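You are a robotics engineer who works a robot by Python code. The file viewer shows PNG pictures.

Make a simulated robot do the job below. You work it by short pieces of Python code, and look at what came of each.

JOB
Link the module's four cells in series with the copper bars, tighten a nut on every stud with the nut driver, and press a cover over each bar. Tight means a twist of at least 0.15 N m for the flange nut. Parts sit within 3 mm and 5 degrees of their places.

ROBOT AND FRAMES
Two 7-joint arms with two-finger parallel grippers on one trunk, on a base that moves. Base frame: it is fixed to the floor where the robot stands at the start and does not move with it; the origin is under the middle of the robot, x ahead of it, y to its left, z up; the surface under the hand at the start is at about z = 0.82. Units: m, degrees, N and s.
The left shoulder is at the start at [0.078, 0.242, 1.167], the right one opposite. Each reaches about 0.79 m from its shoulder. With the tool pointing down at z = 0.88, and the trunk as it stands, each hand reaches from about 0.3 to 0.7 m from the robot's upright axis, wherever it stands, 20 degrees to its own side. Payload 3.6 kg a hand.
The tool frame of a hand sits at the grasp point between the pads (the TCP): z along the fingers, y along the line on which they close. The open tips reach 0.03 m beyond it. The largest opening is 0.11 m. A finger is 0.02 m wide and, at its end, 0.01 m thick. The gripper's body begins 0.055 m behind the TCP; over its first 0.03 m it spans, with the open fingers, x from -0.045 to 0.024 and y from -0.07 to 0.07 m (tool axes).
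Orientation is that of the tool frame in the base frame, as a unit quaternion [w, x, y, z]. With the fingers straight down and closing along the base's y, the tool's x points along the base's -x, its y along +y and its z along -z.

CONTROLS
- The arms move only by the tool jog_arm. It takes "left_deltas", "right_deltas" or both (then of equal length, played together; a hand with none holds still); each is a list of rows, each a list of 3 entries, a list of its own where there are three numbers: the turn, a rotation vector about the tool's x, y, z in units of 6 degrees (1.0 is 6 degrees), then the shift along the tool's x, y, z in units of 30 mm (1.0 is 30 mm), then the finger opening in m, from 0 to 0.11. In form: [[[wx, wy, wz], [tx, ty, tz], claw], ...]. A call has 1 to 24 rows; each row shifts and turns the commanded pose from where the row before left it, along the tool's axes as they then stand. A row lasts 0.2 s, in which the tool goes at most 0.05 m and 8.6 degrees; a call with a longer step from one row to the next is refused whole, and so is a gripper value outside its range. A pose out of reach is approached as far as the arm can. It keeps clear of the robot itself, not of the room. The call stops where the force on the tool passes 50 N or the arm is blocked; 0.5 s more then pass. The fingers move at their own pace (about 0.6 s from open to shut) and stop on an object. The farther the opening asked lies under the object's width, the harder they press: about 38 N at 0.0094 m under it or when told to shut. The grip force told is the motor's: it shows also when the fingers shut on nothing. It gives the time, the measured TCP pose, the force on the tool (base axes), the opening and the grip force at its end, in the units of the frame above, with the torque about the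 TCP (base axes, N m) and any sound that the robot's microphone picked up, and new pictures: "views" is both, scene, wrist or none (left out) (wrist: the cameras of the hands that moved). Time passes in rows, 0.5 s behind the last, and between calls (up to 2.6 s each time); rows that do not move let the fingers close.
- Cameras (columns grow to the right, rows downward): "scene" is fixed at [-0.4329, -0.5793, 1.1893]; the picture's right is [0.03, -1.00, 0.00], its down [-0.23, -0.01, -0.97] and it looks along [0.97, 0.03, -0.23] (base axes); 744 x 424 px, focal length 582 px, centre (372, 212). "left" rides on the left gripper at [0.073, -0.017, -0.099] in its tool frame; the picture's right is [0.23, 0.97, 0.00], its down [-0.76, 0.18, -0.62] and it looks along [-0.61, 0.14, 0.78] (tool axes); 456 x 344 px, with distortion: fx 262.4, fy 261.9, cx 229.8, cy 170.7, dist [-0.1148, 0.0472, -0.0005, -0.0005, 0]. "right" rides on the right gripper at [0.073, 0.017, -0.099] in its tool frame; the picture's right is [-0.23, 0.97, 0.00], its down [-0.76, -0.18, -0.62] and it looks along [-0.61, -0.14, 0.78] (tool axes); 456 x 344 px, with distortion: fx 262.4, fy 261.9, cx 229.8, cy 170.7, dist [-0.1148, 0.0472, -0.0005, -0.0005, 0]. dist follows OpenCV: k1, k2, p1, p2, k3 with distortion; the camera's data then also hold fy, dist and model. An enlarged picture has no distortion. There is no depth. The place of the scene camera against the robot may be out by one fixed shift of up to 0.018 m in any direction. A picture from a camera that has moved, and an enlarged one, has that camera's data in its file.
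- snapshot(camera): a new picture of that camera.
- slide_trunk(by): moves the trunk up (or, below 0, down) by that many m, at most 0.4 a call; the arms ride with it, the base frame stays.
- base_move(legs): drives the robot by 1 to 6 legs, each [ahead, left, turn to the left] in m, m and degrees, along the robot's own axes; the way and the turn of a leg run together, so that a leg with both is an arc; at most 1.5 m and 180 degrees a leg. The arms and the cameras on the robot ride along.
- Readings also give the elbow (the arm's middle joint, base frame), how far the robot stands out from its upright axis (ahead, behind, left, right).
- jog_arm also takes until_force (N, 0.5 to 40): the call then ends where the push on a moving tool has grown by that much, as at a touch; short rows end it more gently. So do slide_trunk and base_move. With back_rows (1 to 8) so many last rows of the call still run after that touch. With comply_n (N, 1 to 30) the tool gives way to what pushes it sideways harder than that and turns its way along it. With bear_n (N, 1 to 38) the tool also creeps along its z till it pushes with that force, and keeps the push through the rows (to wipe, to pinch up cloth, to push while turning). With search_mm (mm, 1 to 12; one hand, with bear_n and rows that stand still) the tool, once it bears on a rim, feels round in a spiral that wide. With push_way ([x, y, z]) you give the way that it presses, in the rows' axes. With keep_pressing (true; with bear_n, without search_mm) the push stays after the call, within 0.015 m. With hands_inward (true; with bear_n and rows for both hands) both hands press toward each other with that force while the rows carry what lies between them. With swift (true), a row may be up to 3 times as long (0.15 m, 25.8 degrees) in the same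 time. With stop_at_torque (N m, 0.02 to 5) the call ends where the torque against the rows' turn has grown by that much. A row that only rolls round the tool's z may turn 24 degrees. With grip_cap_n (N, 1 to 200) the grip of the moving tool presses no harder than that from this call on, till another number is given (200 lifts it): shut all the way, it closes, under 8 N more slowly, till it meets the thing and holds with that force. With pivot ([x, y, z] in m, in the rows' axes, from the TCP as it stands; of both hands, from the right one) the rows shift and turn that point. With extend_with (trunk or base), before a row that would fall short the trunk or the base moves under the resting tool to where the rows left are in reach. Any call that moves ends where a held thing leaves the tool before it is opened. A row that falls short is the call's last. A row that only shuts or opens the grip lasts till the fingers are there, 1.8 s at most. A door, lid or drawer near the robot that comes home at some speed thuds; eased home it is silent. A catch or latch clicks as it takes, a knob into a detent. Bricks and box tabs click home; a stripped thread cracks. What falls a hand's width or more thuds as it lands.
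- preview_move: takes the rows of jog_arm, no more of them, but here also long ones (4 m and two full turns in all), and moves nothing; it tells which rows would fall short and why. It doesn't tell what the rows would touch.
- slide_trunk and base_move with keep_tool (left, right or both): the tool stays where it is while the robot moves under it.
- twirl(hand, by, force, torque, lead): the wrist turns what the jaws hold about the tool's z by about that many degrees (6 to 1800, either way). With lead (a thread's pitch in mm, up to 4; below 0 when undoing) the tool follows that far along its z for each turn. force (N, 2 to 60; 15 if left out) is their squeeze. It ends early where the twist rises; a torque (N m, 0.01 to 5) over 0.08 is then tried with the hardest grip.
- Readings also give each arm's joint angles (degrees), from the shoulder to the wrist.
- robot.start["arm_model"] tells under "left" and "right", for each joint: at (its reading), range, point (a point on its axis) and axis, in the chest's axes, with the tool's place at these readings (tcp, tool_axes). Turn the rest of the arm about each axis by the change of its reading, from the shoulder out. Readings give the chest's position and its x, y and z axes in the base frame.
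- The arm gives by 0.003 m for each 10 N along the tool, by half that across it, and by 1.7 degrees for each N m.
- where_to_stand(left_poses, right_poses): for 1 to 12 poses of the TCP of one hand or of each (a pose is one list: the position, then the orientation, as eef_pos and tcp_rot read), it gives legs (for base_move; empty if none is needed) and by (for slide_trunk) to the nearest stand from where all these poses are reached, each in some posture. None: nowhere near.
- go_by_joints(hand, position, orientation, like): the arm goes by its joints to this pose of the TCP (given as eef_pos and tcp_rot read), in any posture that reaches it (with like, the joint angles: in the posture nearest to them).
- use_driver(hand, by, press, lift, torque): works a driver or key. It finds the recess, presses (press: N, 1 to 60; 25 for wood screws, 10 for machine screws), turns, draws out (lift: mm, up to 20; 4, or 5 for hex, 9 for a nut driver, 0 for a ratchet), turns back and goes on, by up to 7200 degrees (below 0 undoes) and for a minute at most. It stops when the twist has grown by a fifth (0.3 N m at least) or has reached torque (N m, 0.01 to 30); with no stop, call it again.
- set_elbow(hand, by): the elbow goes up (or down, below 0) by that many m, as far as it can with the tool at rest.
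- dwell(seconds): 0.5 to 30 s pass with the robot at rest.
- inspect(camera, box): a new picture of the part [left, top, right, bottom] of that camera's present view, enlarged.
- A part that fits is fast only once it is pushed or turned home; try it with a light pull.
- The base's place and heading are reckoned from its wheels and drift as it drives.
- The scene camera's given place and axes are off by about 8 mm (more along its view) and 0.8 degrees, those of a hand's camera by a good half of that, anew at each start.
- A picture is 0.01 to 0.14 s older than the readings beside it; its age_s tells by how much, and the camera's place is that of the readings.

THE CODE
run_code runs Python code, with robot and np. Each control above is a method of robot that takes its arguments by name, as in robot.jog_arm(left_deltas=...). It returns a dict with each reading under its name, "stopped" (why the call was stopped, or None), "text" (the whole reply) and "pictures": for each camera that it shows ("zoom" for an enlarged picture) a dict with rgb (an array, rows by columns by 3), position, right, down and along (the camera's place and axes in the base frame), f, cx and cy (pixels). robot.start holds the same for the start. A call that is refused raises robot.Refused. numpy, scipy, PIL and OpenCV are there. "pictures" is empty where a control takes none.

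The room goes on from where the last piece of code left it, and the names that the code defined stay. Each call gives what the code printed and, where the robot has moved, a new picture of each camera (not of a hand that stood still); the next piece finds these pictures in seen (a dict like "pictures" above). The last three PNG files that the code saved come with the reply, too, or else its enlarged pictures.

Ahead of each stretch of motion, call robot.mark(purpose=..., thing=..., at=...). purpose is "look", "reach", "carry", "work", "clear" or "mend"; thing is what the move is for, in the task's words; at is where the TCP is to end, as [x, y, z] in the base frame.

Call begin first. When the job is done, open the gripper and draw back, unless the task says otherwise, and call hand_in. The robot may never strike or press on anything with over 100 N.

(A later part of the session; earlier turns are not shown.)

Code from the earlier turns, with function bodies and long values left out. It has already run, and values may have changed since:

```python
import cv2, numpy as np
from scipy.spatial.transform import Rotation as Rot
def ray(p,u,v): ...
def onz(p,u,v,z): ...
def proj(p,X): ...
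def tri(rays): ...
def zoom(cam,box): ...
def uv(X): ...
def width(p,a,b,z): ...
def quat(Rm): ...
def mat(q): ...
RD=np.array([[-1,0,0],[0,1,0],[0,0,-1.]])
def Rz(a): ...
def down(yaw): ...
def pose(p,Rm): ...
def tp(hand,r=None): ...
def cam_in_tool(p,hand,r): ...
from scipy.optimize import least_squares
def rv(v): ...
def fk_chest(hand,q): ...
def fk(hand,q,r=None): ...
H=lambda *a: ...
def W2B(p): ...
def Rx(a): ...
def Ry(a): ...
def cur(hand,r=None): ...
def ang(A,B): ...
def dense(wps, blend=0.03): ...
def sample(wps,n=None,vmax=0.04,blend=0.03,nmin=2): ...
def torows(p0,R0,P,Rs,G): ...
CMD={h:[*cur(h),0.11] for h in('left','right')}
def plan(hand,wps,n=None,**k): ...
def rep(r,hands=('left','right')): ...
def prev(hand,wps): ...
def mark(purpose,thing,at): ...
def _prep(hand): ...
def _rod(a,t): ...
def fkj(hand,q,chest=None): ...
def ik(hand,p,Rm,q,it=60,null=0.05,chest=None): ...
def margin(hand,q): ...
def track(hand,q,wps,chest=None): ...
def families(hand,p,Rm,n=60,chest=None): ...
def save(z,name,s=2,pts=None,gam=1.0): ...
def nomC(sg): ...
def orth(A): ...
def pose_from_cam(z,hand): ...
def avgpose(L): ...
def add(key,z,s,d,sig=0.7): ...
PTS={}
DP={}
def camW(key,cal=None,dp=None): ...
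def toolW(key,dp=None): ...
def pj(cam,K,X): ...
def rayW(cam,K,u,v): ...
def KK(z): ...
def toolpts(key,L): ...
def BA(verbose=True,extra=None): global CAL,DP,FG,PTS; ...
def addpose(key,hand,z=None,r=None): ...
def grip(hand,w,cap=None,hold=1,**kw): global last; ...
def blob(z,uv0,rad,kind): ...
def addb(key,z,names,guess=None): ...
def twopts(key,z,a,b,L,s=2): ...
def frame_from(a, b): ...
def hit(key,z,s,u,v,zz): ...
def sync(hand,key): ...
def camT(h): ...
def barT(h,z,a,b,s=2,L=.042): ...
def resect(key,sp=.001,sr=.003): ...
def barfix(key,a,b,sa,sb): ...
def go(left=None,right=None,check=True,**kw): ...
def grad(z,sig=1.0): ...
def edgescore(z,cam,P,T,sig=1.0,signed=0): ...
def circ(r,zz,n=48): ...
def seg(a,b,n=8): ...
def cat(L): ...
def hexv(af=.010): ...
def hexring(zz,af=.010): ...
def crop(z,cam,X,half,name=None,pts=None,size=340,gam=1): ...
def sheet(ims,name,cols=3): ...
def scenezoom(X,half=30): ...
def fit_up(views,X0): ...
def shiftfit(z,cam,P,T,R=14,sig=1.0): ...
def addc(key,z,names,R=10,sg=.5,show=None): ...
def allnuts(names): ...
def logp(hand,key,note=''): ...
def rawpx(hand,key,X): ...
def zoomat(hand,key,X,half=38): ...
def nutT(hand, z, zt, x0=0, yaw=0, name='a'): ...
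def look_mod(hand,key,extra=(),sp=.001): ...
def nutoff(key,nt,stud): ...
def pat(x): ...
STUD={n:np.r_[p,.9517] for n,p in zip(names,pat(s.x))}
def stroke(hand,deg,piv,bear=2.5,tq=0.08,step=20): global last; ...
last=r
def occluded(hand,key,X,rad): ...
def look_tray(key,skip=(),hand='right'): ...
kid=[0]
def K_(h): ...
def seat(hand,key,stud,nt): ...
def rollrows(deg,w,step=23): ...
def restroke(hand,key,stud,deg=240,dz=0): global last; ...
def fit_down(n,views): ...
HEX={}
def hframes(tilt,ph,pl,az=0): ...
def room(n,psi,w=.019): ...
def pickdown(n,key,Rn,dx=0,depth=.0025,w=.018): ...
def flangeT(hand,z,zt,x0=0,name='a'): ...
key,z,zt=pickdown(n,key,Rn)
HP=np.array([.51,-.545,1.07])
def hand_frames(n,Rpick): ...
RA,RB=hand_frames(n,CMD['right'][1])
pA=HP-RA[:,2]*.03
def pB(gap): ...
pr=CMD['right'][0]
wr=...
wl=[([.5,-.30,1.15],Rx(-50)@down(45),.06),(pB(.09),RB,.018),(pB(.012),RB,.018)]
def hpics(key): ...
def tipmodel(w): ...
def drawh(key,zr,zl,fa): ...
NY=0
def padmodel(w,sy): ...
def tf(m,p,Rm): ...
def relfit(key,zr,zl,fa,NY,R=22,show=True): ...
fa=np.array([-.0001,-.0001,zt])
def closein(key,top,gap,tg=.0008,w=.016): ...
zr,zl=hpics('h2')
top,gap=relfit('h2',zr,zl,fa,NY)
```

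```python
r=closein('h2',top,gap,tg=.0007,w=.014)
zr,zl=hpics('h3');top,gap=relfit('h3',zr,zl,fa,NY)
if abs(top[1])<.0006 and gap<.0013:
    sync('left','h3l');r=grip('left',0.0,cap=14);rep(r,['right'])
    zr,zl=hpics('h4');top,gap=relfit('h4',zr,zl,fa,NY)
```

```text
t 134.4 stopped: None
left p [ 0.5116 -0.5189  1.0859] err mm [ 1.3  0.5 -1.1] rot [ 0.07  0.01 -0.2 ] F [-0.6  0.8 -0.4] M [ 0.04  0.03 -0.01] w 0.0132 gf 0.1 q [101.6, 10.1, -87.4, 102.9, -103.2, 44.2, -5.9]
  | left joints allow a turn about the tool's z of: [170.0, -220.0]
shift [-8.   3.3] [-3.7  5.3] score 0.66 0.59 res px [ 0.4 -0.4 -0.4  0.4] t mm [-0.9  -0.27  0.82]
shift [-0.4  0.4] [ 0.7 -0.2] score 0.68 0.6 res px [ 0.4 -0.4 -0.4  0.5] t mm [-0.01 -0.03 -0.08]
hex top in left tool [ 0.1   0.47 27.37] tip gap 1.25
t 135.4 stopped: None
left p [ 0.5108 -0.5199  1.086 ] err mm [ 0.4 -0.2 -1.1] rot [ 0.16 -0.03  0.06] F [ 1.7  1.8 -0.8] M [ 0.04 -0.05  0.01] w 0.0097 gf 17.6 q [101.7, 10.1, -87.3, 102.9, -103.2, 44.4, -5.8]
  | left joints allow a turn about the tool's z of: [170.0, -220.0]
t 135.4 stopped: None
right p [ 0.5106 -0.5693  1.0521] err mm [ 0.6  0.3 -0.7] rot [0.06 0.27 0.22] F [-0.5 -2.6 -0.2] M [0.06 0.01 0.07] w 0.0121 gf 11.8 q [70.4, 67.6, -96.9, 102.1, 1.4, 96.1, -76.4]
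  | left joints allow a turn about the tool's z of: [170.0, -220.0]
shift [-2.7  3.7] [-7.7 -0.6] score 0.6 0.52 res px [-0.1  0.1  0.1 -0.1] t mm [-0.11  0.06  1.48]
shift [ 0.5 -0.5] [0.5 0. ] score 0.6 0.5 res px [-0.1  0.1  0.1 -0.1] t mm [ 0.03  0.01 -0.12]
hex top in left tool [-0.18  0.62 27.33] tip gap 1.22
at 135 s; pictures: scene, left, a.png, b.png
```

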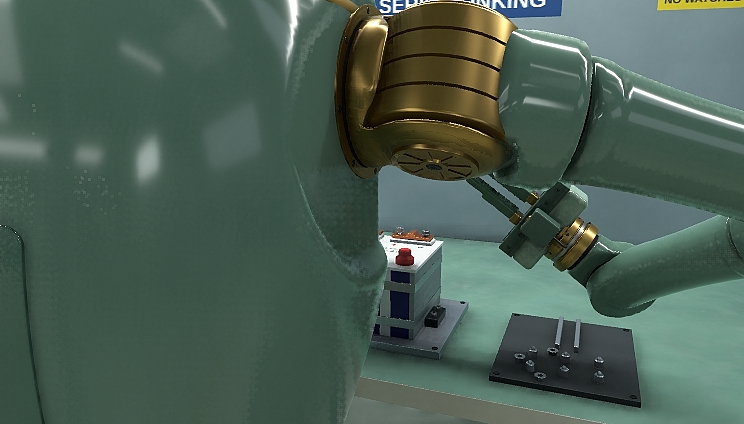

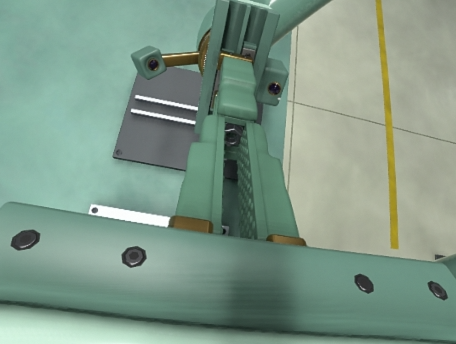

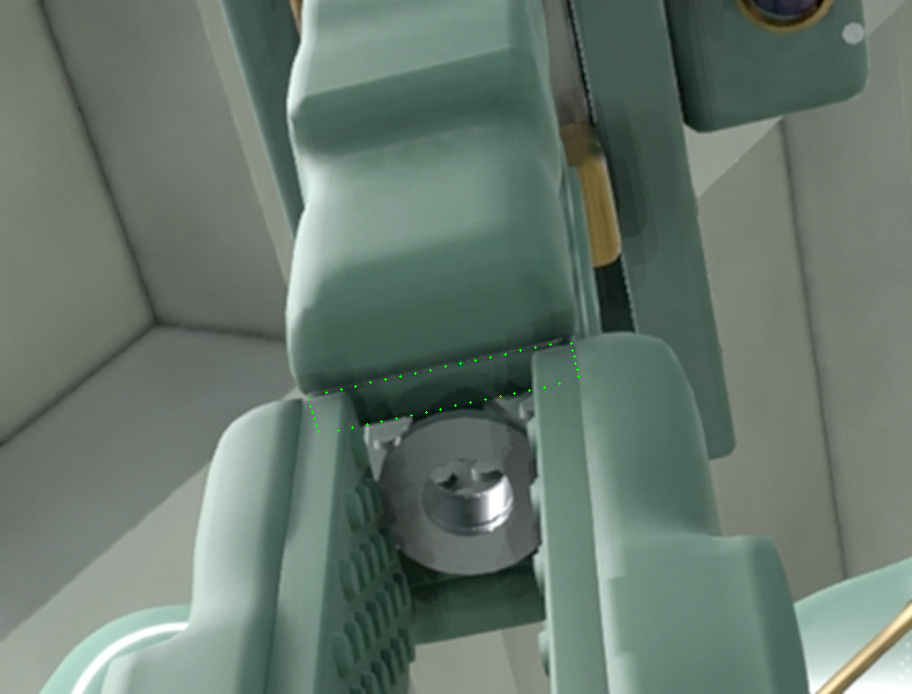

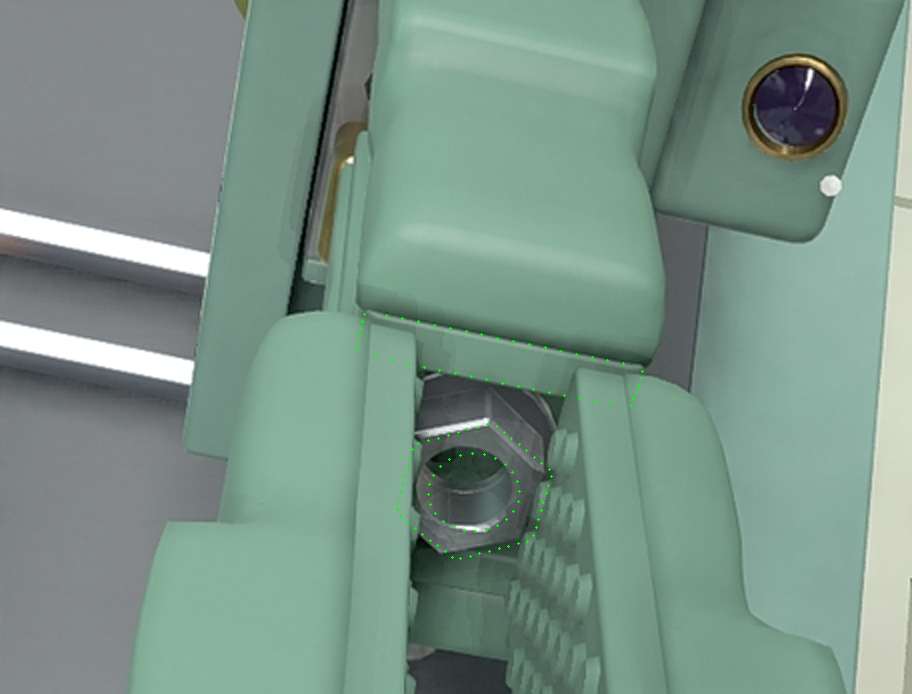

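```python
mark('clear','third nut',pA-RA[:,2]*.03)
r=grip('right',0.019);rep(r,['left'])
zr,zl=hpics('h5');save(zr,'a',gam=.75)
zl2=zoom('left',[195,95,271,171]);nt=nutT('left',zl2,top[2],name='b')
```

```text
t 136.1 stopped: None
right p [ 0.5112 -0.5693  1.0515] err mm [ 1.2  0.3 -1.3] rot [0.04 0.37 0.16] F [-0.6 -0.8 -0.6] M [ 0.04  0.01 -0.01] w 0.0189 gf 0.1 q [70.3, 67.4, -96.9, 101.9, 1.3, 96.2, -76.4]
  | right joints allow a turn about the tool's z of: [270.0, -160.0]
t 136.1 stopped: None
left p [ 0.5107 -0.5197  1.0855] err mm [ 0.3 -0.  -1.6] rot [0.07 0.03 0.03] F [-0.1  0.3 -0.7] M [ 0.   -0.04 -0.03] w 0.0093 gf 16.4 q [101.6, 10.1, -87.3, 102.9, -103.2, 44.3, -5.8]
  | right joints allow a turn about the tool's z of: [270.0, -160.0]
nut top in tool [ 0.2  -0.24 27.33] 0.67
at 136 s; pictures: scene, right, a.png, b.png
```

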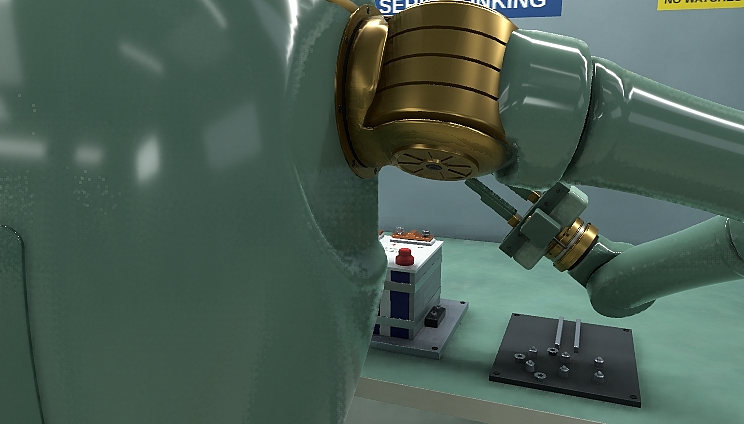

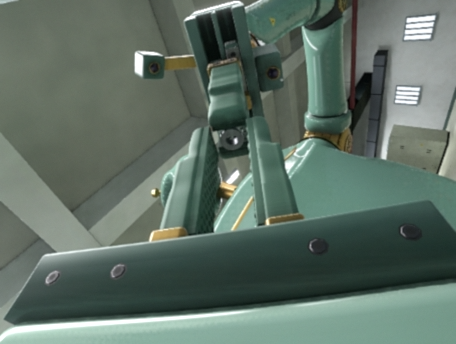

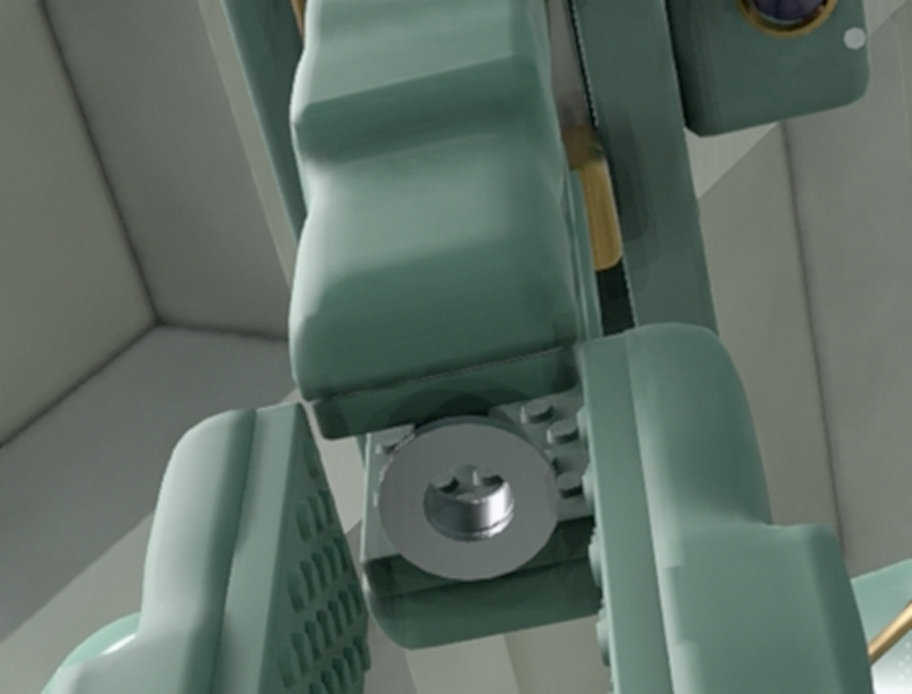

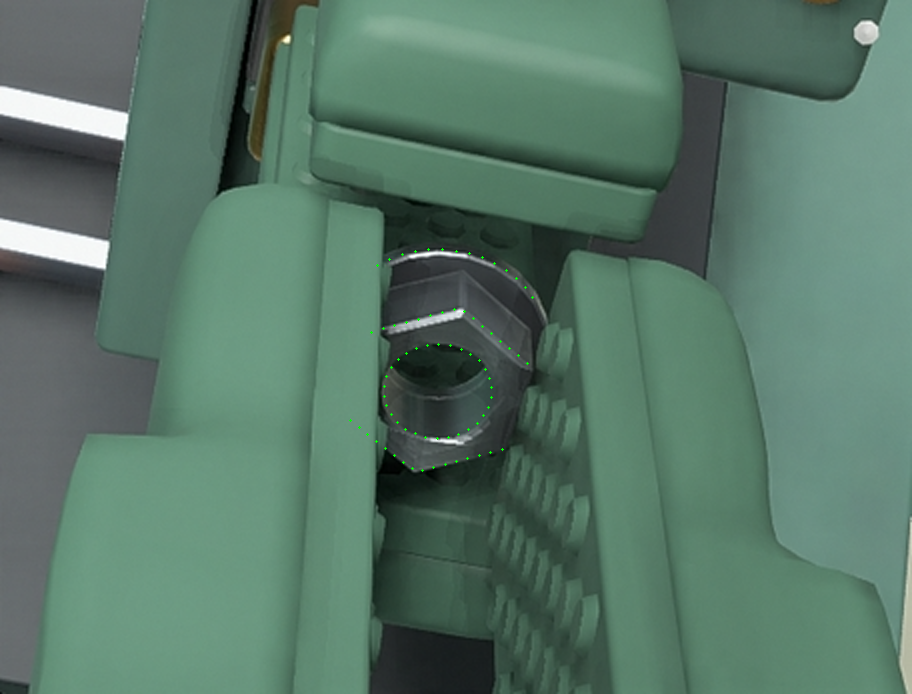

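```python
def part_and_go(stud,nt,nxt,psi,dx=0,label=''):
    t=STUD[stud];Rt=down(235);pt=t+[0,0,.007]-Rt@(nt+[0,0,.006])
    pl,RB=CMD['left'][:2];pr,RA=CMD['right'][:2]
    mark('carry',label,pt-[0,0,.009])
    wl=[(pl-RB[:,2]*.035,None),((pl+pt)/2+[0,.02,.04],Rx(-22)@down(165)),(pt+[0,0,.035],down(228)),(pt,Rt)]
    wr=[(pr-RA[:,2]*.02,None)]
    if nxt:
        X=PTS[nxt];Rn=down(psi);g=np.array([X[0],X[1],X[2]-.0025+.0299])+Rn[:,0]*dx
        wr+=[([.505,-.635,1.035],Rx(100)@down(180)),([g[0],g[1]-.01,.99],Rx(35)@down(psi)),(g+[0,0,.06],Rn,.019),(g+[0,0,.014],Rn,.019)]
    r=go(left=wl,right=wr,blend=.015,hold=1)
    kl=K_('l');z=look_mod('left',kl);nt=nutT('left',z,nt[2],x0=nt[0]);nutoff(kl,nt,stud)
    P=np.vstack([circ(.003,0,16)[0]+STUD[stud]+[0,0,-k] for k in(.001,.008)]);save(z,'b',pts=pj(camW(kl),KK(z),P)-.5)
    return kl,nt
kl,nt=part_and_go('B2',nt,'nA',195,label='third nut')
```

```text
t 142.5 stopped: None
left p [ 0.6149 -0.372   0.9891] err mm [ 0.8 -0.5 -2.9] rot [ 0.   0.  -0.1] F [-0.6  0.3  1.5] M [-0.   -0.02 -0.01] w 0.0093 gf 16.9 q [113.7, 2.9, -107.3, 77.1, -99.8, 92.7, 97.9]
right p [ 0.446  -0.643   0.8735] err mm [ 1.3  2.5 -1.2] rot [0.11 0.03 0.  ] F [ 0.6 -0.1  0.3] M [-0.01  0.02  0.  ] w 0.0189 gf 0.1 q [88.0, 74.5, -100.4, 134.5, -134.9, 91.9, 19.3]
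  | left joints allow a turn about the tool's z of: [270.0, -70.0]
  | right joints allow a turn about the tool's z of: [160.0, -200.0]
k11l resect [ 0.615  -0.3719  0.99  ] [ 0.6 -0.4 -0.7] [-0.09 -0.04 -0.12] rms 0.27 n 4
[('p2', [0.05, 0.03], 48), ('p4', [0.0, -0.0], 48), ('m1', [-0.07, -0.01], 28), ('m2', [0.03, -0.01], 28)]
k11l resect [ 0.615  -0.3719  0.99  ] [ 0.6 -0.4 -0.7] [-0.09 -0.04 -0.12] rms 0.27 n 4
true-cmd [ 0.84 -0.35 -2.05] read-true [-0.04 -0.11 -0.88]
nut top in tool [ 0.08 -0.22 27.33] 0.64
nut bottom - stud top [ 0.81 -0.51  4.95] tilt deg [ 0.04 -0.1 ]
at 142 s; pictures: scene, right, left, a.png, b.png
```

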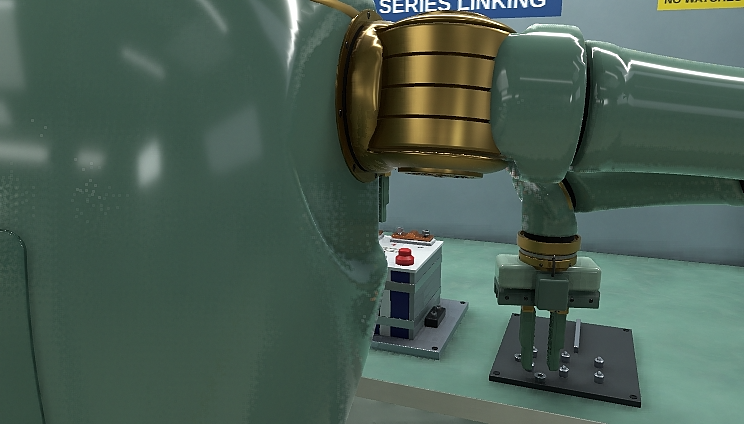

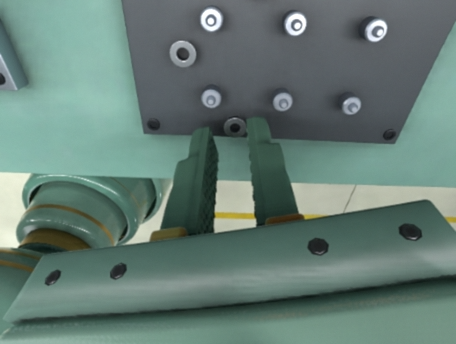

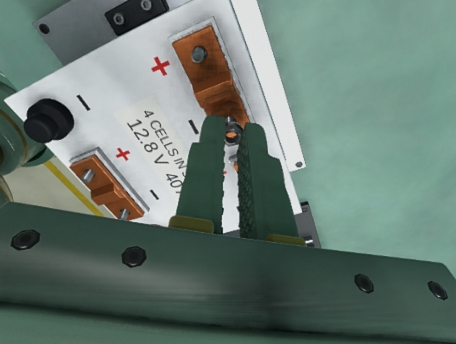

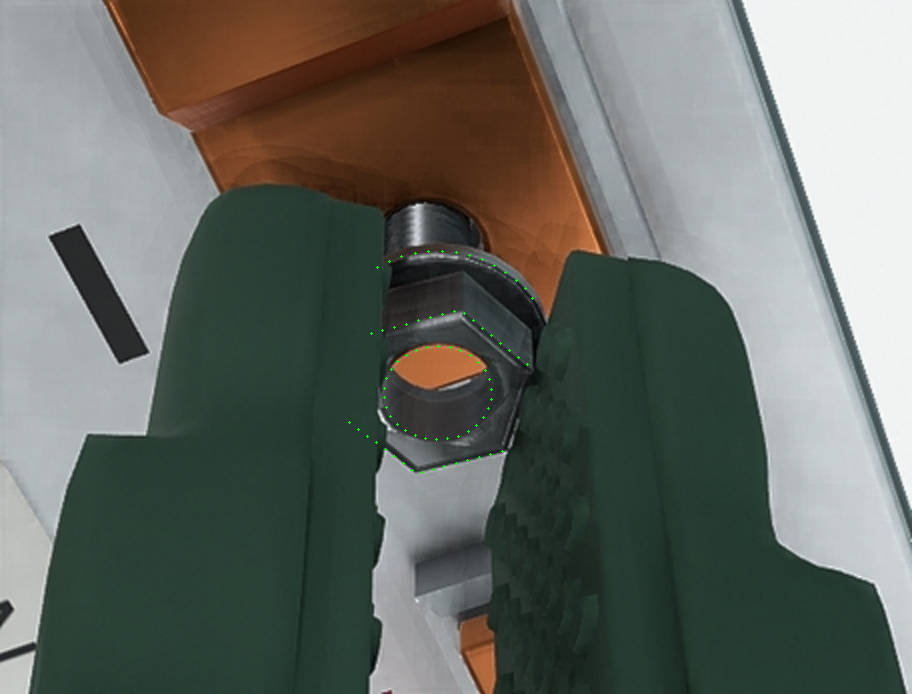

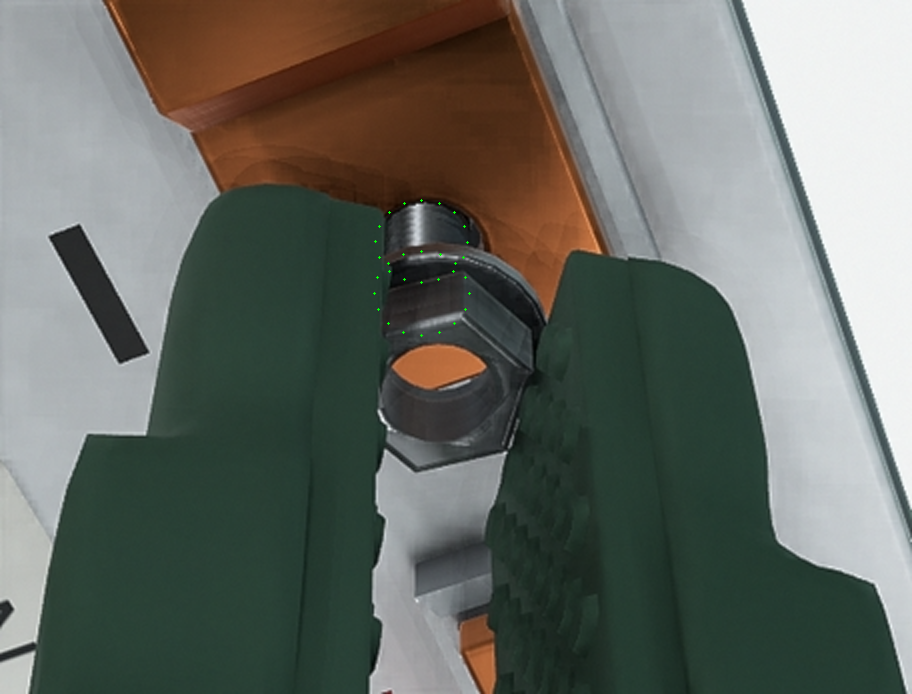

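```python
def start_nut(kl,stud,nt,label,deg=240):
    key,z,d=seat('left',kl,stud,nt);save(z,'a')
    if d[2]>-.0013: raise RuntimeError('nut did not slip on')
    mark('work',label,CMD['left'][0]+[0,0,-.001])
    r=stroke('left',deg,[nt[0],nt[1],.03])
    key=K_('l');z=look_mod('left',key);d=nutoff(key,nt,stud);nutT('left',z,nt[2],x0=nt[0],name='b')
    return key,d,r
key,d,r=start_nut(kl,'B2',nt,'third nut',deg=220)
```

```text
nut bottom - stud top [ 0.81 -0.51  4.95] tilt deg [ 0.04 -0.1 ]
t 143.1 stopped: None
left p [ 0.6157 -0.3702  0.986 ] err mm [1.5 1.2 0.1] rot [0.   0.   0.04] F [ 0.1  0.4 -0.2] M [-0.01 -0.03 -0.05] w 0.0093 gf 16.8 q [113.2, 3.0, -107.4, 77.3, -100.1, 92.3, 98.2]
  | left joints allow a turn about the tool's z of: [270.0, -70.0]
k12l resect [ 0.6146 -0.3715  0.9857] [ 0.1 -0.6 -0. ] [-0.1  -0.02 -0.09] rms 0.28 n 4
[('p2', [0.06, 0.04], 48), ('p4', [0.01, 0.0], 48), ('m1', [-0.07, -0.03], 28), ('m2', [0.03, 0.0], 28)]
k12l resect [ 0.6146 -0.3715  0.9857] [ 0.1 -0.6 -0. ] [-0.1  -0.02 -0.09] rms 0.28 n 4
true-cmd [ 0.39 -0.12 -0.19] read-true [1.14 1.31 0.26]
nut bottom - stud top [ 0.4  -0.19  0.71] tilt deg [ 0.02 -0.11]
t 145.3 stopped: stopped in row 7 (left hand): the force on the tool changed by as much as was asked; the commanded pose now lies on the row's line, as far along as the tool got
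left p [ 0.6141 -0.3707  0.983 ] err mm [-0.1  0.7  2. ] rot [0.11 0.02 0.1 ] F [-1.  -0.7  1.8] M [0.01 0.03 0.01] w 0.0093 gf 16.5 q [112.9, 3.1, -107.5, 77.3, -100.2, 92.0, 98.3]
  | left joints allow a turn about the tool's z of: [270.0, -70.0]
  | stopped in row 7 (left hand): the force on the tool changed by as much as was asked; the commanded pose now lies on the row's line, as far along as the tool got
k13l resect [ 0.6145 -0.3711  0.9832] [ 0.1 -0.5  0.2] [-0.11  0.01 -0.11] rms 0.25 n 4
[('p2', [0.04, 0.04], 48), ('p4', [-0.0, -0.0], 48), ('m1', [-0.06, -0.01], 28), ('m2', [0.05, 0.0], 28)]
k13l resect [ 0.6145 -0.3711  0.9832] [ 0.1 -0.5  0.2] [-0.11  0.01 -0.11] rms 0.25 n 4
true-cmd [ 0.45 -0.43  0.22] read-true [-0.45  0.43 -0.22]
nut bottom - stud top [ 0.32  0.23 -1.82] tilt deg [-0.03 -0.12]
t 148.1 stopped: None
left p [ 0.6137 -0.37    0.9832] err mm [-0.7  0.7 -0. ] rot [-0.17  0.13 -0.14] F [-2.5 -3.3  3.4] M [-0.05  0.06  0.01] w 0.0093 gf 16.1 q [116.1, 2.1, -112.4, 77.5, -93.2, 87.0, -121.3]
  | left joints allow a turn about the tool's z of: [50.0, -290.0]
k14l resect [ 0.6143 -0.3711  0.9819] [ 0.3 -0.6 -1.1] [-0.01  0.01  0.01] rms 0.59 n 4
[('p3', [0.01, -0.02], 47), ('p4', [0.1, -0.02], 48), ('m1', [-0.02, -0.03], 27), ('m3', [-0.06, 0.1], 27)]
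k14l resect [ 0.6143 -0.3711  0.9819] [ 0.3 -0.6 -1.1] [-0.01  0.01  0.01] rms 0.59 n 4
true-cmd [-0.14 -0.45 -1.27] read-true [-0.55  1.17  1.27]
nut bottom - stud top [ 0.13 -0.28 -3.1 ] tilt deg [-0.11 -0.22]
nut top in tool [-0.04 -0.06 27.33] 0.61
at 148 s; pictures: scene, left, a.png, b.png
```

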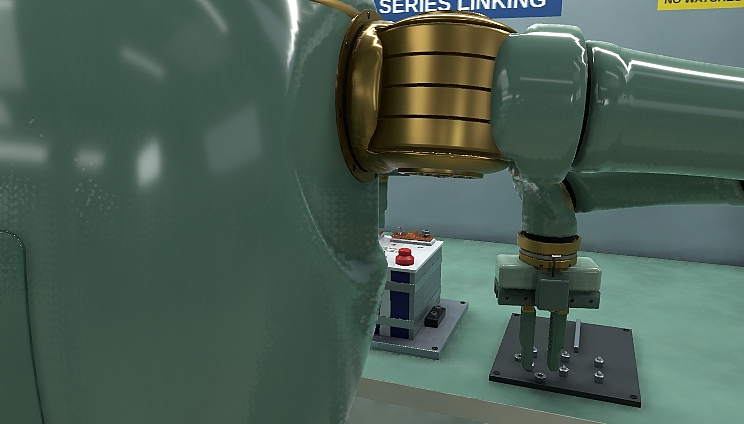

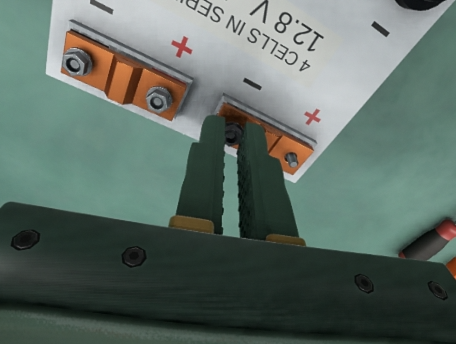

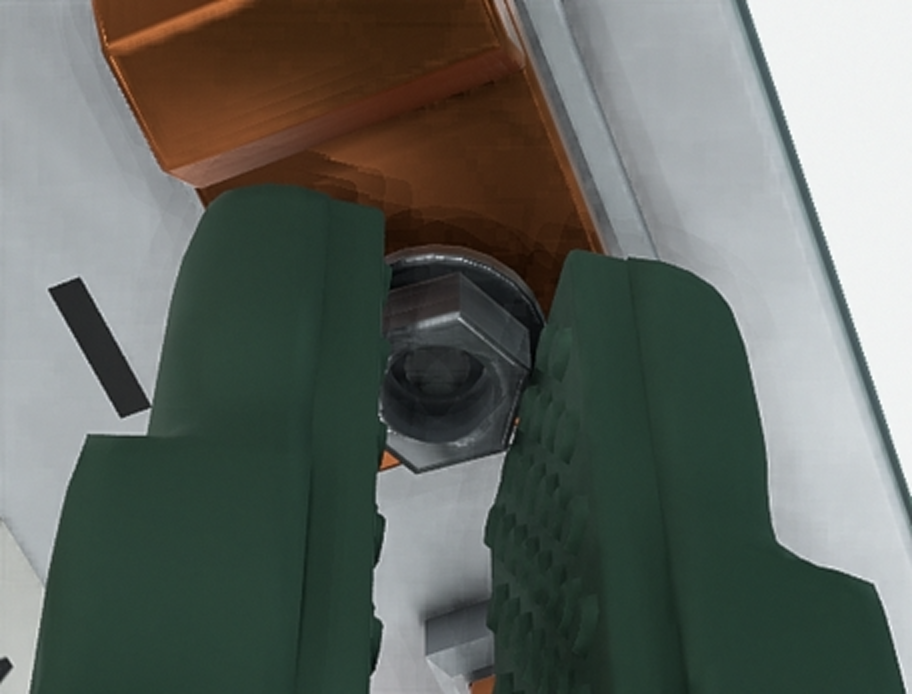

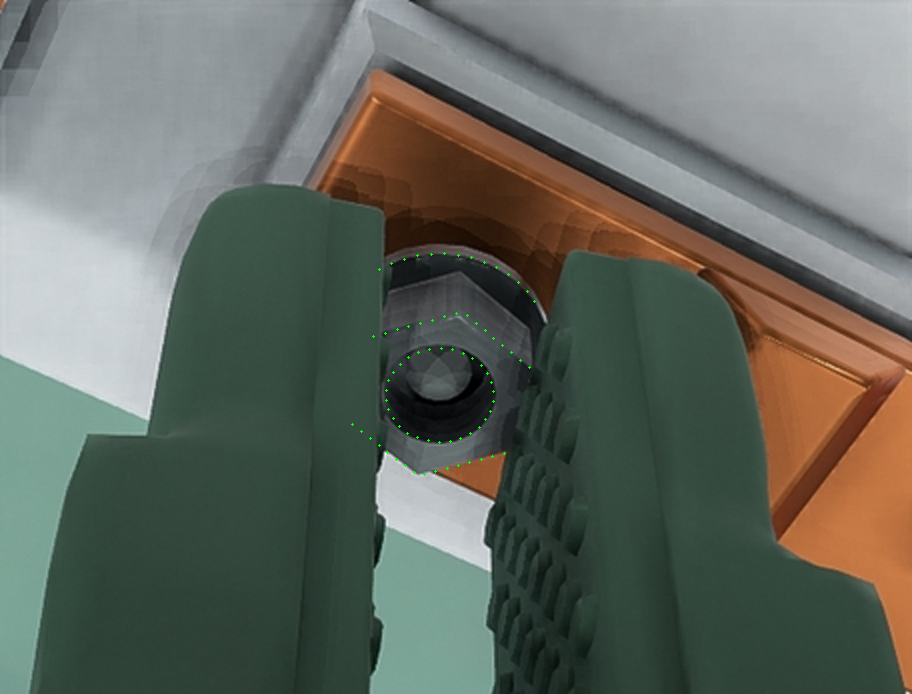

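```python
key=restroke('left',key,'B2')
mark('clear','third nut',CMD['left'][0]+[0,0,.04])
r=grip('left',0.018)
zl=zoom('left',[195,95,271,171]);save(zl,'b')
n='nA';kr=K_('r');z=look_tray(kr)
mark('reach','fourth nut',PTS[n]+[0,0,.0274])
kr,z,zt=pickdown(n,kr,down(195),depth=.0026)
fa=flangeT('right',z,zt)
```

```text
t 152.4 stopped: None
left p [ 0.6142 -0.37    0.9834] err mm [0.1 1.2 1.5] rot [ 0.14 -0.03  0.52] F [ 0.9  0.1 -0.2] M [ 0.01  0.03 -0.02] w 0.0174 gf 0.0 q [112.2, 3.2, -106.7, 77.2, -101.5, 93.0, 118.5]
  | left joints allow a turn about the tool's z of: [290.0, -50.0]
k15l resect [ 0.6144 -0.3708  0.9819] [-0.1  0.  -0.7] [-0.02 -0.02  0.15] rms 0.25 n 5
[('p1', [0.01, 0.03], 48), ('p2', [0.04, 0.05], 48), ('p4', [0.02, -0.02], 48), ('m1', [-0.02, 0.01], 28), ('m2', [-0.05, -0.06], 28)]
k15l resect [ 0.6144 -0.3708  0.9819] [-0.1  0.  -0.7] [-0.02 -0.02  0.15] rms 0.26 n 5
true-cmd [ 0.33  0.41 -0.01] read-true [-0.22  0.79  1.48]
t 153.4 stopped: None
left p [ 0.6139 -0.3697  0.9832] err mm [-0.4  1.1  1.3] rot [0.32 0.1  0.21] F [0.5 1.2 0.9] M [ 0.03 -0.06 -0.02] w 0.0096 gf 11.1 q [112.2, 3.2, -106.7, 77.3, -101.5, 93.0, 118.5]
  | left joints allow a turn about the tool's z of: [290.0, -50.0]
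k16l resect [ 0.6146 -0.3704  0.9818] [ 0.1 -0.  -0.8] [-0.07  0.04  0.01] rms 0.46 n 6
[('p1', [0.08, 0.07], 48), ('p2', [0.05, 0.02], 48), ('p4', [0.05, 0.01], 48), ('m1', [-0.02, 0.01], 28), ('m2', [-0.02, -0.06], 28), ('m3', [-0.11, -0.07], 28)]
k16l resect [ 0.6146 -0.3704  0.9818] [ 0.1 -0.  -0.8] [-0.07  0.04  0.01] rms 0.46 n 6
true-cmd [ 0.24  0.36 -0.15] read-true [-0.69  0.77  1.43]
t 156.7 stopped: None
left p [ 0.6138 -0.3709  0.9811] err mm [ 0.6  0.2 -0.7] rot [ 0.2   0.01 -0.48] F [ 2.5 -0.9  1.8] M [-0.05 -0.08  0.01] w 0.0096 gf 11.0 q [116.2, 1.8, -112.5, 77.7, -93.5, 87.1, -120.9]
  | left joints allow a turn about the tool's z of: [50.0, -290.0]
k17l resect [ 0.6137 -0.3713  0.9803] [ 0.4 -0.6 -0.6] [ 0.08  0.   -0.38] rms 0.62 n 4
[('p3', [0.05, -0.01], 47), ('p4', [0.04, -0.07], 48), ('m1', [-0.03, -0.03], 27), ('m3', [-0.05, 0.12], 27)]
k17l resect [ 0.6137 -0.3713  0.9803] [ 0.4 -0.6 -0.6] [ 0.08  0.   -0.38] rms 0.62 n 4
true-cmd [ 0.43 -0.25 -0.76] read-true [0.12 0.45 0.76]
sank mm 1.43 tcp z 0.9803428931842021
t 157.3 stopped: None
left p [ 0.6119 -0.3696  0.9809] err mm [-1.8  1.7  0.6] rot [-0.06  0.01  0.38] F [0.5 0.2 0.2] M [ 0.02  0.02 -0.03] w 0.0177 gf 0.1 q [116.1, 1.9, -112.5, 77.9, -93.5, 87.0, -120.3]
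  | left joints allow a turn about the tool's z of: [50.0, -290.0]
k18r resect [ 0.4447 -0.6437  0.8748] [-0.3  1.2  0.4] [ 0.01 -0.02  0.05] rms 0.62 n 8
k18r resect [ 0.4447 -0.6437  0.8748] [-0.3  1.2  0.3] [ 0.   -0.01  0.06] rms 0.62 n 8
[('nA', [0.6, 1.9], 0.77), ('nB', [-0.1, -1.2], 0.82), ('pin1', [0.1, 1.2], 0.87), ('pin2', [0.6, -1.0], 0.88), ('pin3', [0.6, -0.3], 0.85), ('pin4', [1.1, -0.9], 0.7), ('pin5', [-0.7, 0.1], 0.68), ('pin6', [-1.2, 0.1], 0.73)]
true-cmd [-0.02  1.83  0.09] read-true [ 1.05  0.47 -0.9 ]
t 158.8 stopped: None
right p [ 0.4443 -0.6448  0.8593] err mm [-0.4  0.6 -1.3] rot [0.19 0.18 0.  ] F [-0.  -0.5 -0.1] M [-0.01  0.02 -0.02] w 0.0176 gf 0.1 q [85.8, 74.1, -101.2, 133.2, -136.1, 89.5, 20.1]
  | right joints allow a turn about the tool's z of: [160.0, -200.0]
k19r resect [ 0.4442 -0.6457  0.8599] [-0.5 -0.1 -0.4] [0.   0.01 0.04] rms 0.67 n 8
k19r resect [ 0.4442 -0.6457  0.8598] [-0.5 -0.1 -0.4] [-0.    0.01  0.04] rms 0.67 n 8
[('nA', [0.2, 2.2], 0.81), ('nB', [-0.3, -0.7], 0.81), ('pin1', [-0.2, 1.6], 0.84), ('pin2', [0.6, -1.0], 0.86), ('pin3', [0.8, -0.4], 0.81), ('pin4', [0.9, -0.9], 0.66), ('pin5', [-0.8, 0.4], 0.65), ('pin6', [-1.3, 0.3], 0.69)]
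true-cmd [-0.59 -0.19 -0.78] read-true [ 0.17  0.84 -0.53]
off [-0.5851 -0.1945 -0.7751]
t 159.7 stopped: None
right p [ 0.4457 -0.6452  0.8607] err mm [1.  0.3 0.1] rot [0.19 0.18 0.  ] F [0.  0.5 1. ] M [ 0.03 -0.01  0.  ] w 0.0175 gf 0.0 q [85.9, 74.1, -101.1, 133.2, -135.9, 89.6, 19.9]
  | right joints allow a turn about the tool's z of: [160.0, -200.0]
k20r resect [ 0.4449 -0.6458  0.8607] [-0.3 -0.4  0.1] [0.   0.01 0.06] rms 0.68 n 8
k20r resect [ 0.4449 -0.6458  0.8606] [-0.3 -0.4  0.1] [0.   0.01 0.05] rms 0.66 n 8
[('nA', [0.4, 2.0], 0.8), ('nB', [-0.3, -0.8], 0.79), ('pin1', [-0.2, 1.5], 0.84), ('pin2', [0.4, -0.9], 0.86), ('pin3', [0.6, -0.3], 0.83), ('pin4', [0.9, -1.2], 0.67), ('pin5', [-0.9, 0.1], 0.66), ('pin6', [-1.4, 0.2], 0.7)]
true-cmd [ 0.11 -0.3   0.04] read-true [0.87 0.58 0.06]
off [ 0.1079 -0.3005  0.0379]
t 160.5 stopped: None
right p [ 0.4459 -0.645   0.8609] err mm [1.  0.7 0.3] rot [-0.34 -0.05  0.08] F [ 0.2 -0.3  1.3] M [ 0.02 -0.   -0.01] w 0.0124 gf 12.3 q [86.0, 73.9, -101.1, 133.3, -136.4, 90.0, 20.1]
  | right joints allow a turn about the tool's z of: [160.0, -200.0]
k21r resect [ 0.4451 -0.6456  0.8611] [-0.   0.   0.2] [-0.04  0.05 -0.01] rms 0.53 n 7
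k21r resect [ 0.4451 -0.6456  0.8611] [-0.   0.   0.2] [-0.04  0.05 -0.01] rms 0.55 n 7
[('nB', [-0.4, -0.4], 0.8), ('pin1', [0.0, 1.5], 0.85), ('pin2', [0.8, -1.0], 0.85), ('pin3', [0.4, -0.5], 0.83), ('pin4', [0.8, -0.4], 0.67), ('pin5', [-0.6, 0.7], 0.65), ('pin6', [-1.3, 0.2], 0.7)]
true-cmd [0.25 0.15 0.45] read-true [ 0.78  0.59 -0.19]
flange in tool [-0.83 -0.21 27.79] 0.71
at 161 s; pictures: scene, right, left, c.png, b.png, a.png
```

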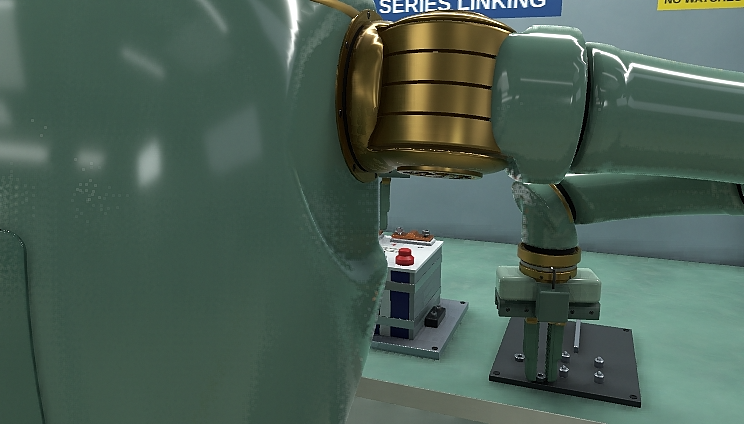

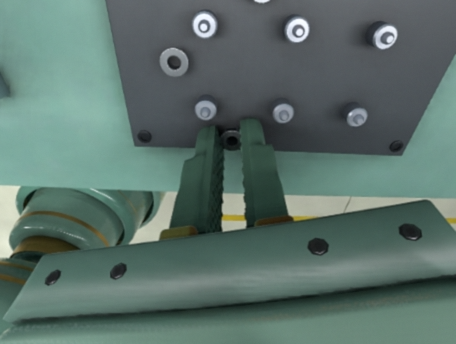

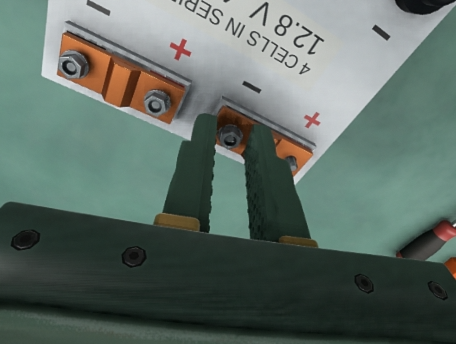

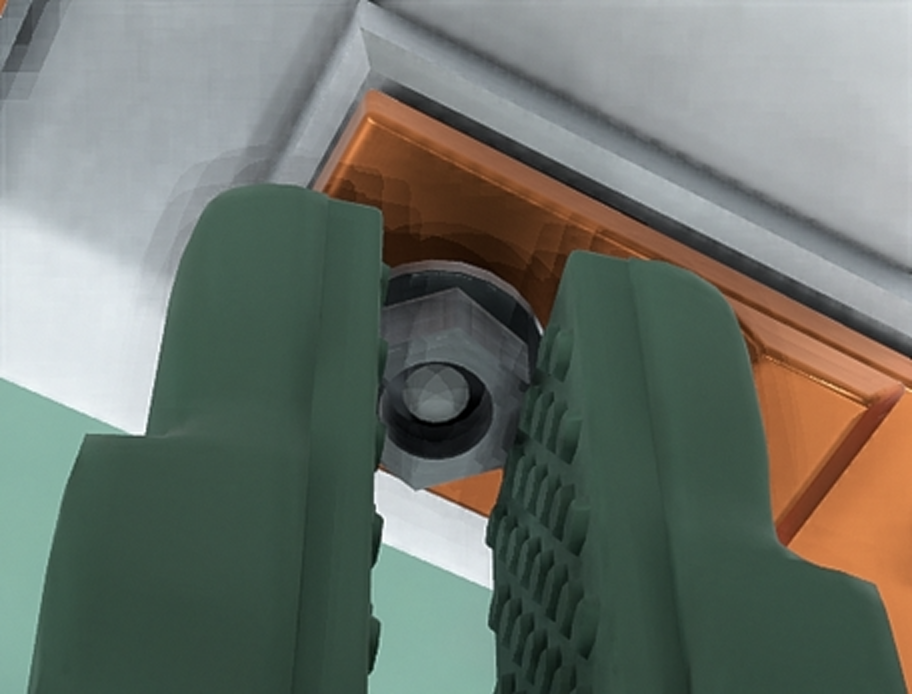

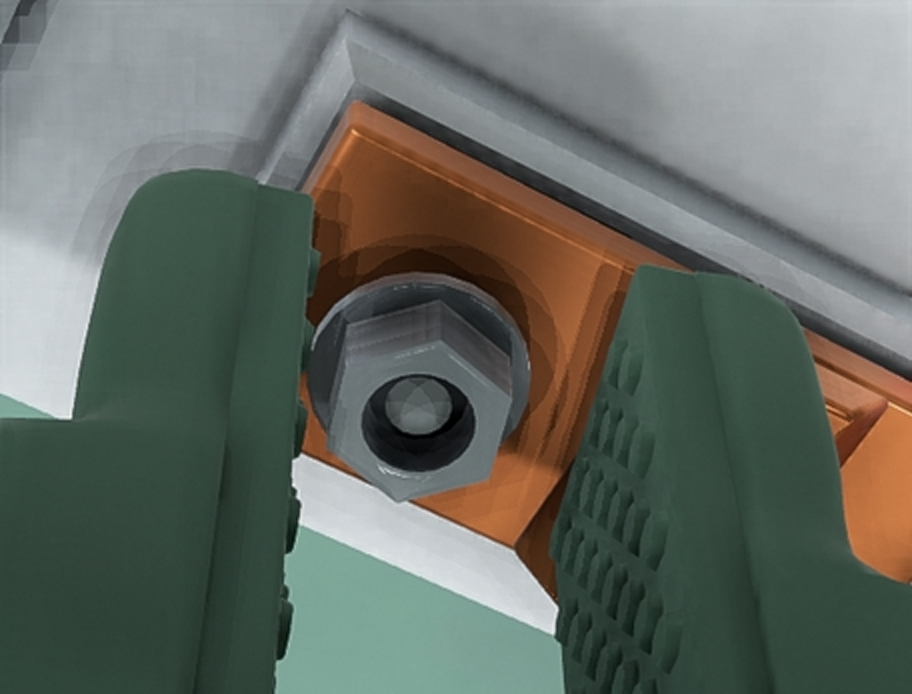

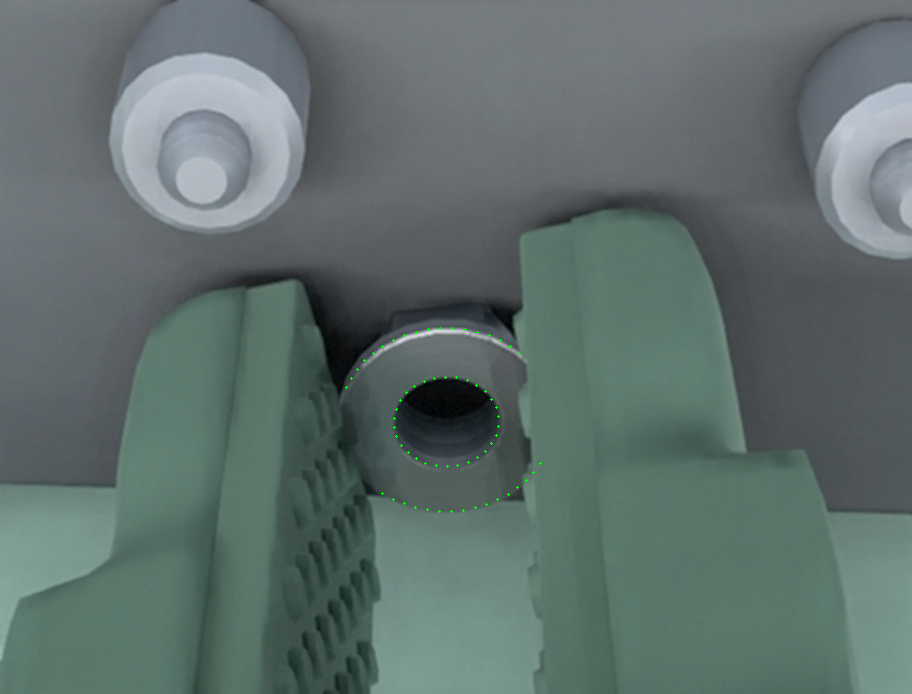

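```python
def meet(n,label):
    global RA,RB,pA,NY
    Rp=CMD['right'][1];RA,RB=hand_frames(n,Rp);pA=HP-RA[:,2]*.03
    nrm=Rp.T@np.array([np.cos(np.radians(HEX[n])),np.sin(np.radians(HEX[n])),0]);NY=np.degrees(np.arctan2(nrm[1],nrm[0]))
    pr=CMD['right'][0];pl=CMD['left'][0];ps=Rot.from_matrix(Rp@RD.T).as_euler('zyx',degrees=True)[0]%360
    mark('carry',label,pA)
    wr=[(pr+[0,0,.045],None),([.495,-.665,.99],Rx(45)@down((ps+180)/2)),([.508,-.63,1.04],Rx(105)@down(180)),(pA-RA[:,2]*.02,RA),(pA,RA)]
    wl=[(pl+[0,0,.04],None,.018),((pl+pB(.07))/2+[0,.01,.04],Rx(-25)@down(50)),(pB(.07),RB),(pB(.012),RB)]
    return go(right=wr,left=wl,blend=.015,hold=1)
def approach(fa,label):
    kid[0]+=1;key='h%d_'%kid[0];zr,zl=hpics(key);top,gap=relfit(key,zr,zl,fa,NY)
    mark('reach',label,pB(.0008))
    for i in range(4):
        if abs(top[0])>.006 or abs(top[1])>.006:raise RuntimeError('far off')
        r=closein(key,top,gap,tg=.0007,w=.016 if i==0 else .014)
        kid[0]+=1;key='h%d_'%kid[0];zr,zl=hpics(key);top,gap=relfit(key,zr,zl,fa,NY)
        if abs(top[1])<.00055 and abs(top[0])<.0012 and gap<.0013:break
    else:raise RuntimeError('not aligned')
    sync('left',key+'l');return key,top,gap
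r=meet(n,'fourth nut')
fa=flangeT('right',zoom('right',[195,95,271,171]),zt,x0=fa[0],name='c');fa[1]=-.0001
key,top,gap=approach(fa,'fourth nut')
```

```text
left roll 90.0 0.012959867647197143
t 165.5 stopped: None
left p [ 0.5093 -0.5123  1.0947] err mm [-0.7 -1.7  0.6] rot [ 0.12 -0.32  0.64] F [-0.3 -0.  -0.4] M [-0.03  0.01 -0.01] w 0.0177 gf 0.1 q [104.4, 11.7, -88.2, 105.1, -102.1, 42.7, -3.5]
right p [ 0.5101 -0.5707  1.0532] err mm [ 0.1 -1.2  0.4] rot [ 0.   -0.31 -0.14] F [-0.   0.3  0.7] M [ 0.03  0.01 -0.02] w 0.0124 gf 11.8 q [69.0, 68.4, -94.3, 102.9, 1.0, 95.4, -75.6]
  | left joints allow a turn about the tool's z of: [170.0, -220.0]
  | right joints allow a turn about the tool's z of: [270.0, -160.0]
flange in tool [-1.17 -0.13 27.79] 0.7
shift [-3.8  0.7] [18.5 19.2] score 0.64 0.6 res px [ 0.3 -0.3 -0.3  0.4] t mm [-1.17 -2.98 -5.2 ]
shift [-4.3  1.4] [-0.2 -0.4] score 0.58 0.62 res px [ 1.4 -1.4 -1.4  1.5] t mm [-0.35  0.19  0.52]
hex top in left tool [ 2.73 -0.22 33.16] tip gap 7.15
t 166.8 stopped: None
left p [ 0.5099 -0.5174  1.0914] err mm [1.5 3.4 3.5] rot [0.08 0.03 0.24] F [-0.9 -0.   0. ] M [ 0.01  0.03 -0.01] w 0.0205 gf 0.2 q [104.2, 10.6, -88.3, 104.0, -102.2, 42.6, -3.4]
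  | left joints allow a turn about the tool's z of: [170.0, -220.0]
shift [ 1.1 -2.9] [18.4 10.5] score 0.62 0.6 res px [ 0.4 -0.4 -0.4  0.5] t mm [-0.42 -1.58 -4.28]
shift [-3.9  1.5] [ 2.9 -0.6] score 0.56 0.52 res px [ 2.1 -2.2 -2.   2.4] t mm [-0.28  0.   -0.08]
hex top in left tool [ 2.06  0.   25.61] tip gap -0.4
t 167.7 stopped: None
left p [ 0.5093 -0.5197  1.0947] err mm [1.  1.2 6.8] rot [-0.06  0.04  0.11] F [-0.1  0.4 -1. ] M [-0.01  0.01 -0.02] w 0.0134 gf 0.1 q [105.3, 10.4, -88.9, 103.8, -101.1, 42.0, -3.1]
  | left joints allow a turn about the tool's z of: [170.0, -220.0]
shift [-3.9 -2.7] [-15.9 -10.9] score 0.6 0.58 res px [-0.5  0.6  0.5 -0.6] t mm [-0.07  2.54  4.85]
shift [0.1 2. ] [1.9 0.4] score 0.62 0.6 res px [ 0.8 -0.9 -0.8  0.9] t mm [ 0.08 -0.43 -0.56]
hex top in left tool [-4.45  0.76 33.57] tip gap 7.56
t 168.9 stopped: None
left p [ 0.5091 -0.5207  1.0874] err mm [ 0.8  0.2 -0.5] rot [ 0.02 -0.06  0.08] F [0.5 0.1 0.1] M [-0.01 -0.   -0.02] w 0.0134 gf 0.1 q [104.6, 10.0, -89.5, 103.6, -102.2, 41.3, -2.5]
  | left joints allow a turn about the tool's z of: [170.0, -220.0]
shift [-3.6 -2.5] [-20.   22.1] score 0.62 0.56 res px [ -9.8  10.9   9.9 -11.6] t mm [-1.49 -0.87  1.68]
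shift [ 2.9 -5. ] [-1.2 -3.6] score 0.43 0.4 res px [-1.2  1.3  1.2 -1.4] t mm [0.24 0.9  0.58]
hex top in left tool [-1.74 -0.92 27.96] tip gap 1.96
t 170.2 stopped: stopped in row 2 (left hand): the force on the tool changed by as much as was asked (hand on the other arm); the commanded pose now lies on the row's line, as far along as the tool got
left p [ 0.5093 -0.521   1.0865] err mm [ 1.1 -0.  -1.3] rot [-0.04  0.07 -0.09] F [-0.6 -0.6  0.3] M [ 0.01 -0.04 -0.01] w 0.0134 gf 0.2 q [104.5, 10.1, -89.5, 103.7, -102.3, 41.3, -2.5]
  | left joints allow a turn about the tool's z of: [170.0, -220.0]
  | stopped in row 2 (left hand): the force on the tool changed by as much as was asked (hand on the other arm); the commanded pose now lies on the row's line, as far along as the tool got
shift [-1.2 -4.5] [-5.6 15.4] score 0.61 0.53 res px [-5.9  6.5  6.1 -7. ] t mm [-0.98 -0.67 -0.29]
shift [-2.3 -5. ] [2.9 4.7] score 0.45 0.48 res px [-1.2  1.4  1.3 -1.5] t mm [-0.62  0.22 -0.44]
hex top in left tool [ 1.2  -1.2  25.58] tip gap -0.43
Traceback (most recent call last):
  File "code63", line 22, in <module>
    key,top,gap=approach(fa,'fourth nut')
                ~~~~~~~~^^^^^^^^^^^^^^^^^
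  File "code63", line 18, in approach
    else:raise RuntimeError('not aligned')
         ^^^^^^^^^^^^^^^^^^^^^^^^^^^^^^^^^
RuntimeError: not aligned
at 170 s; pictures: scene, right, left, c.png, a.png, b.png
```

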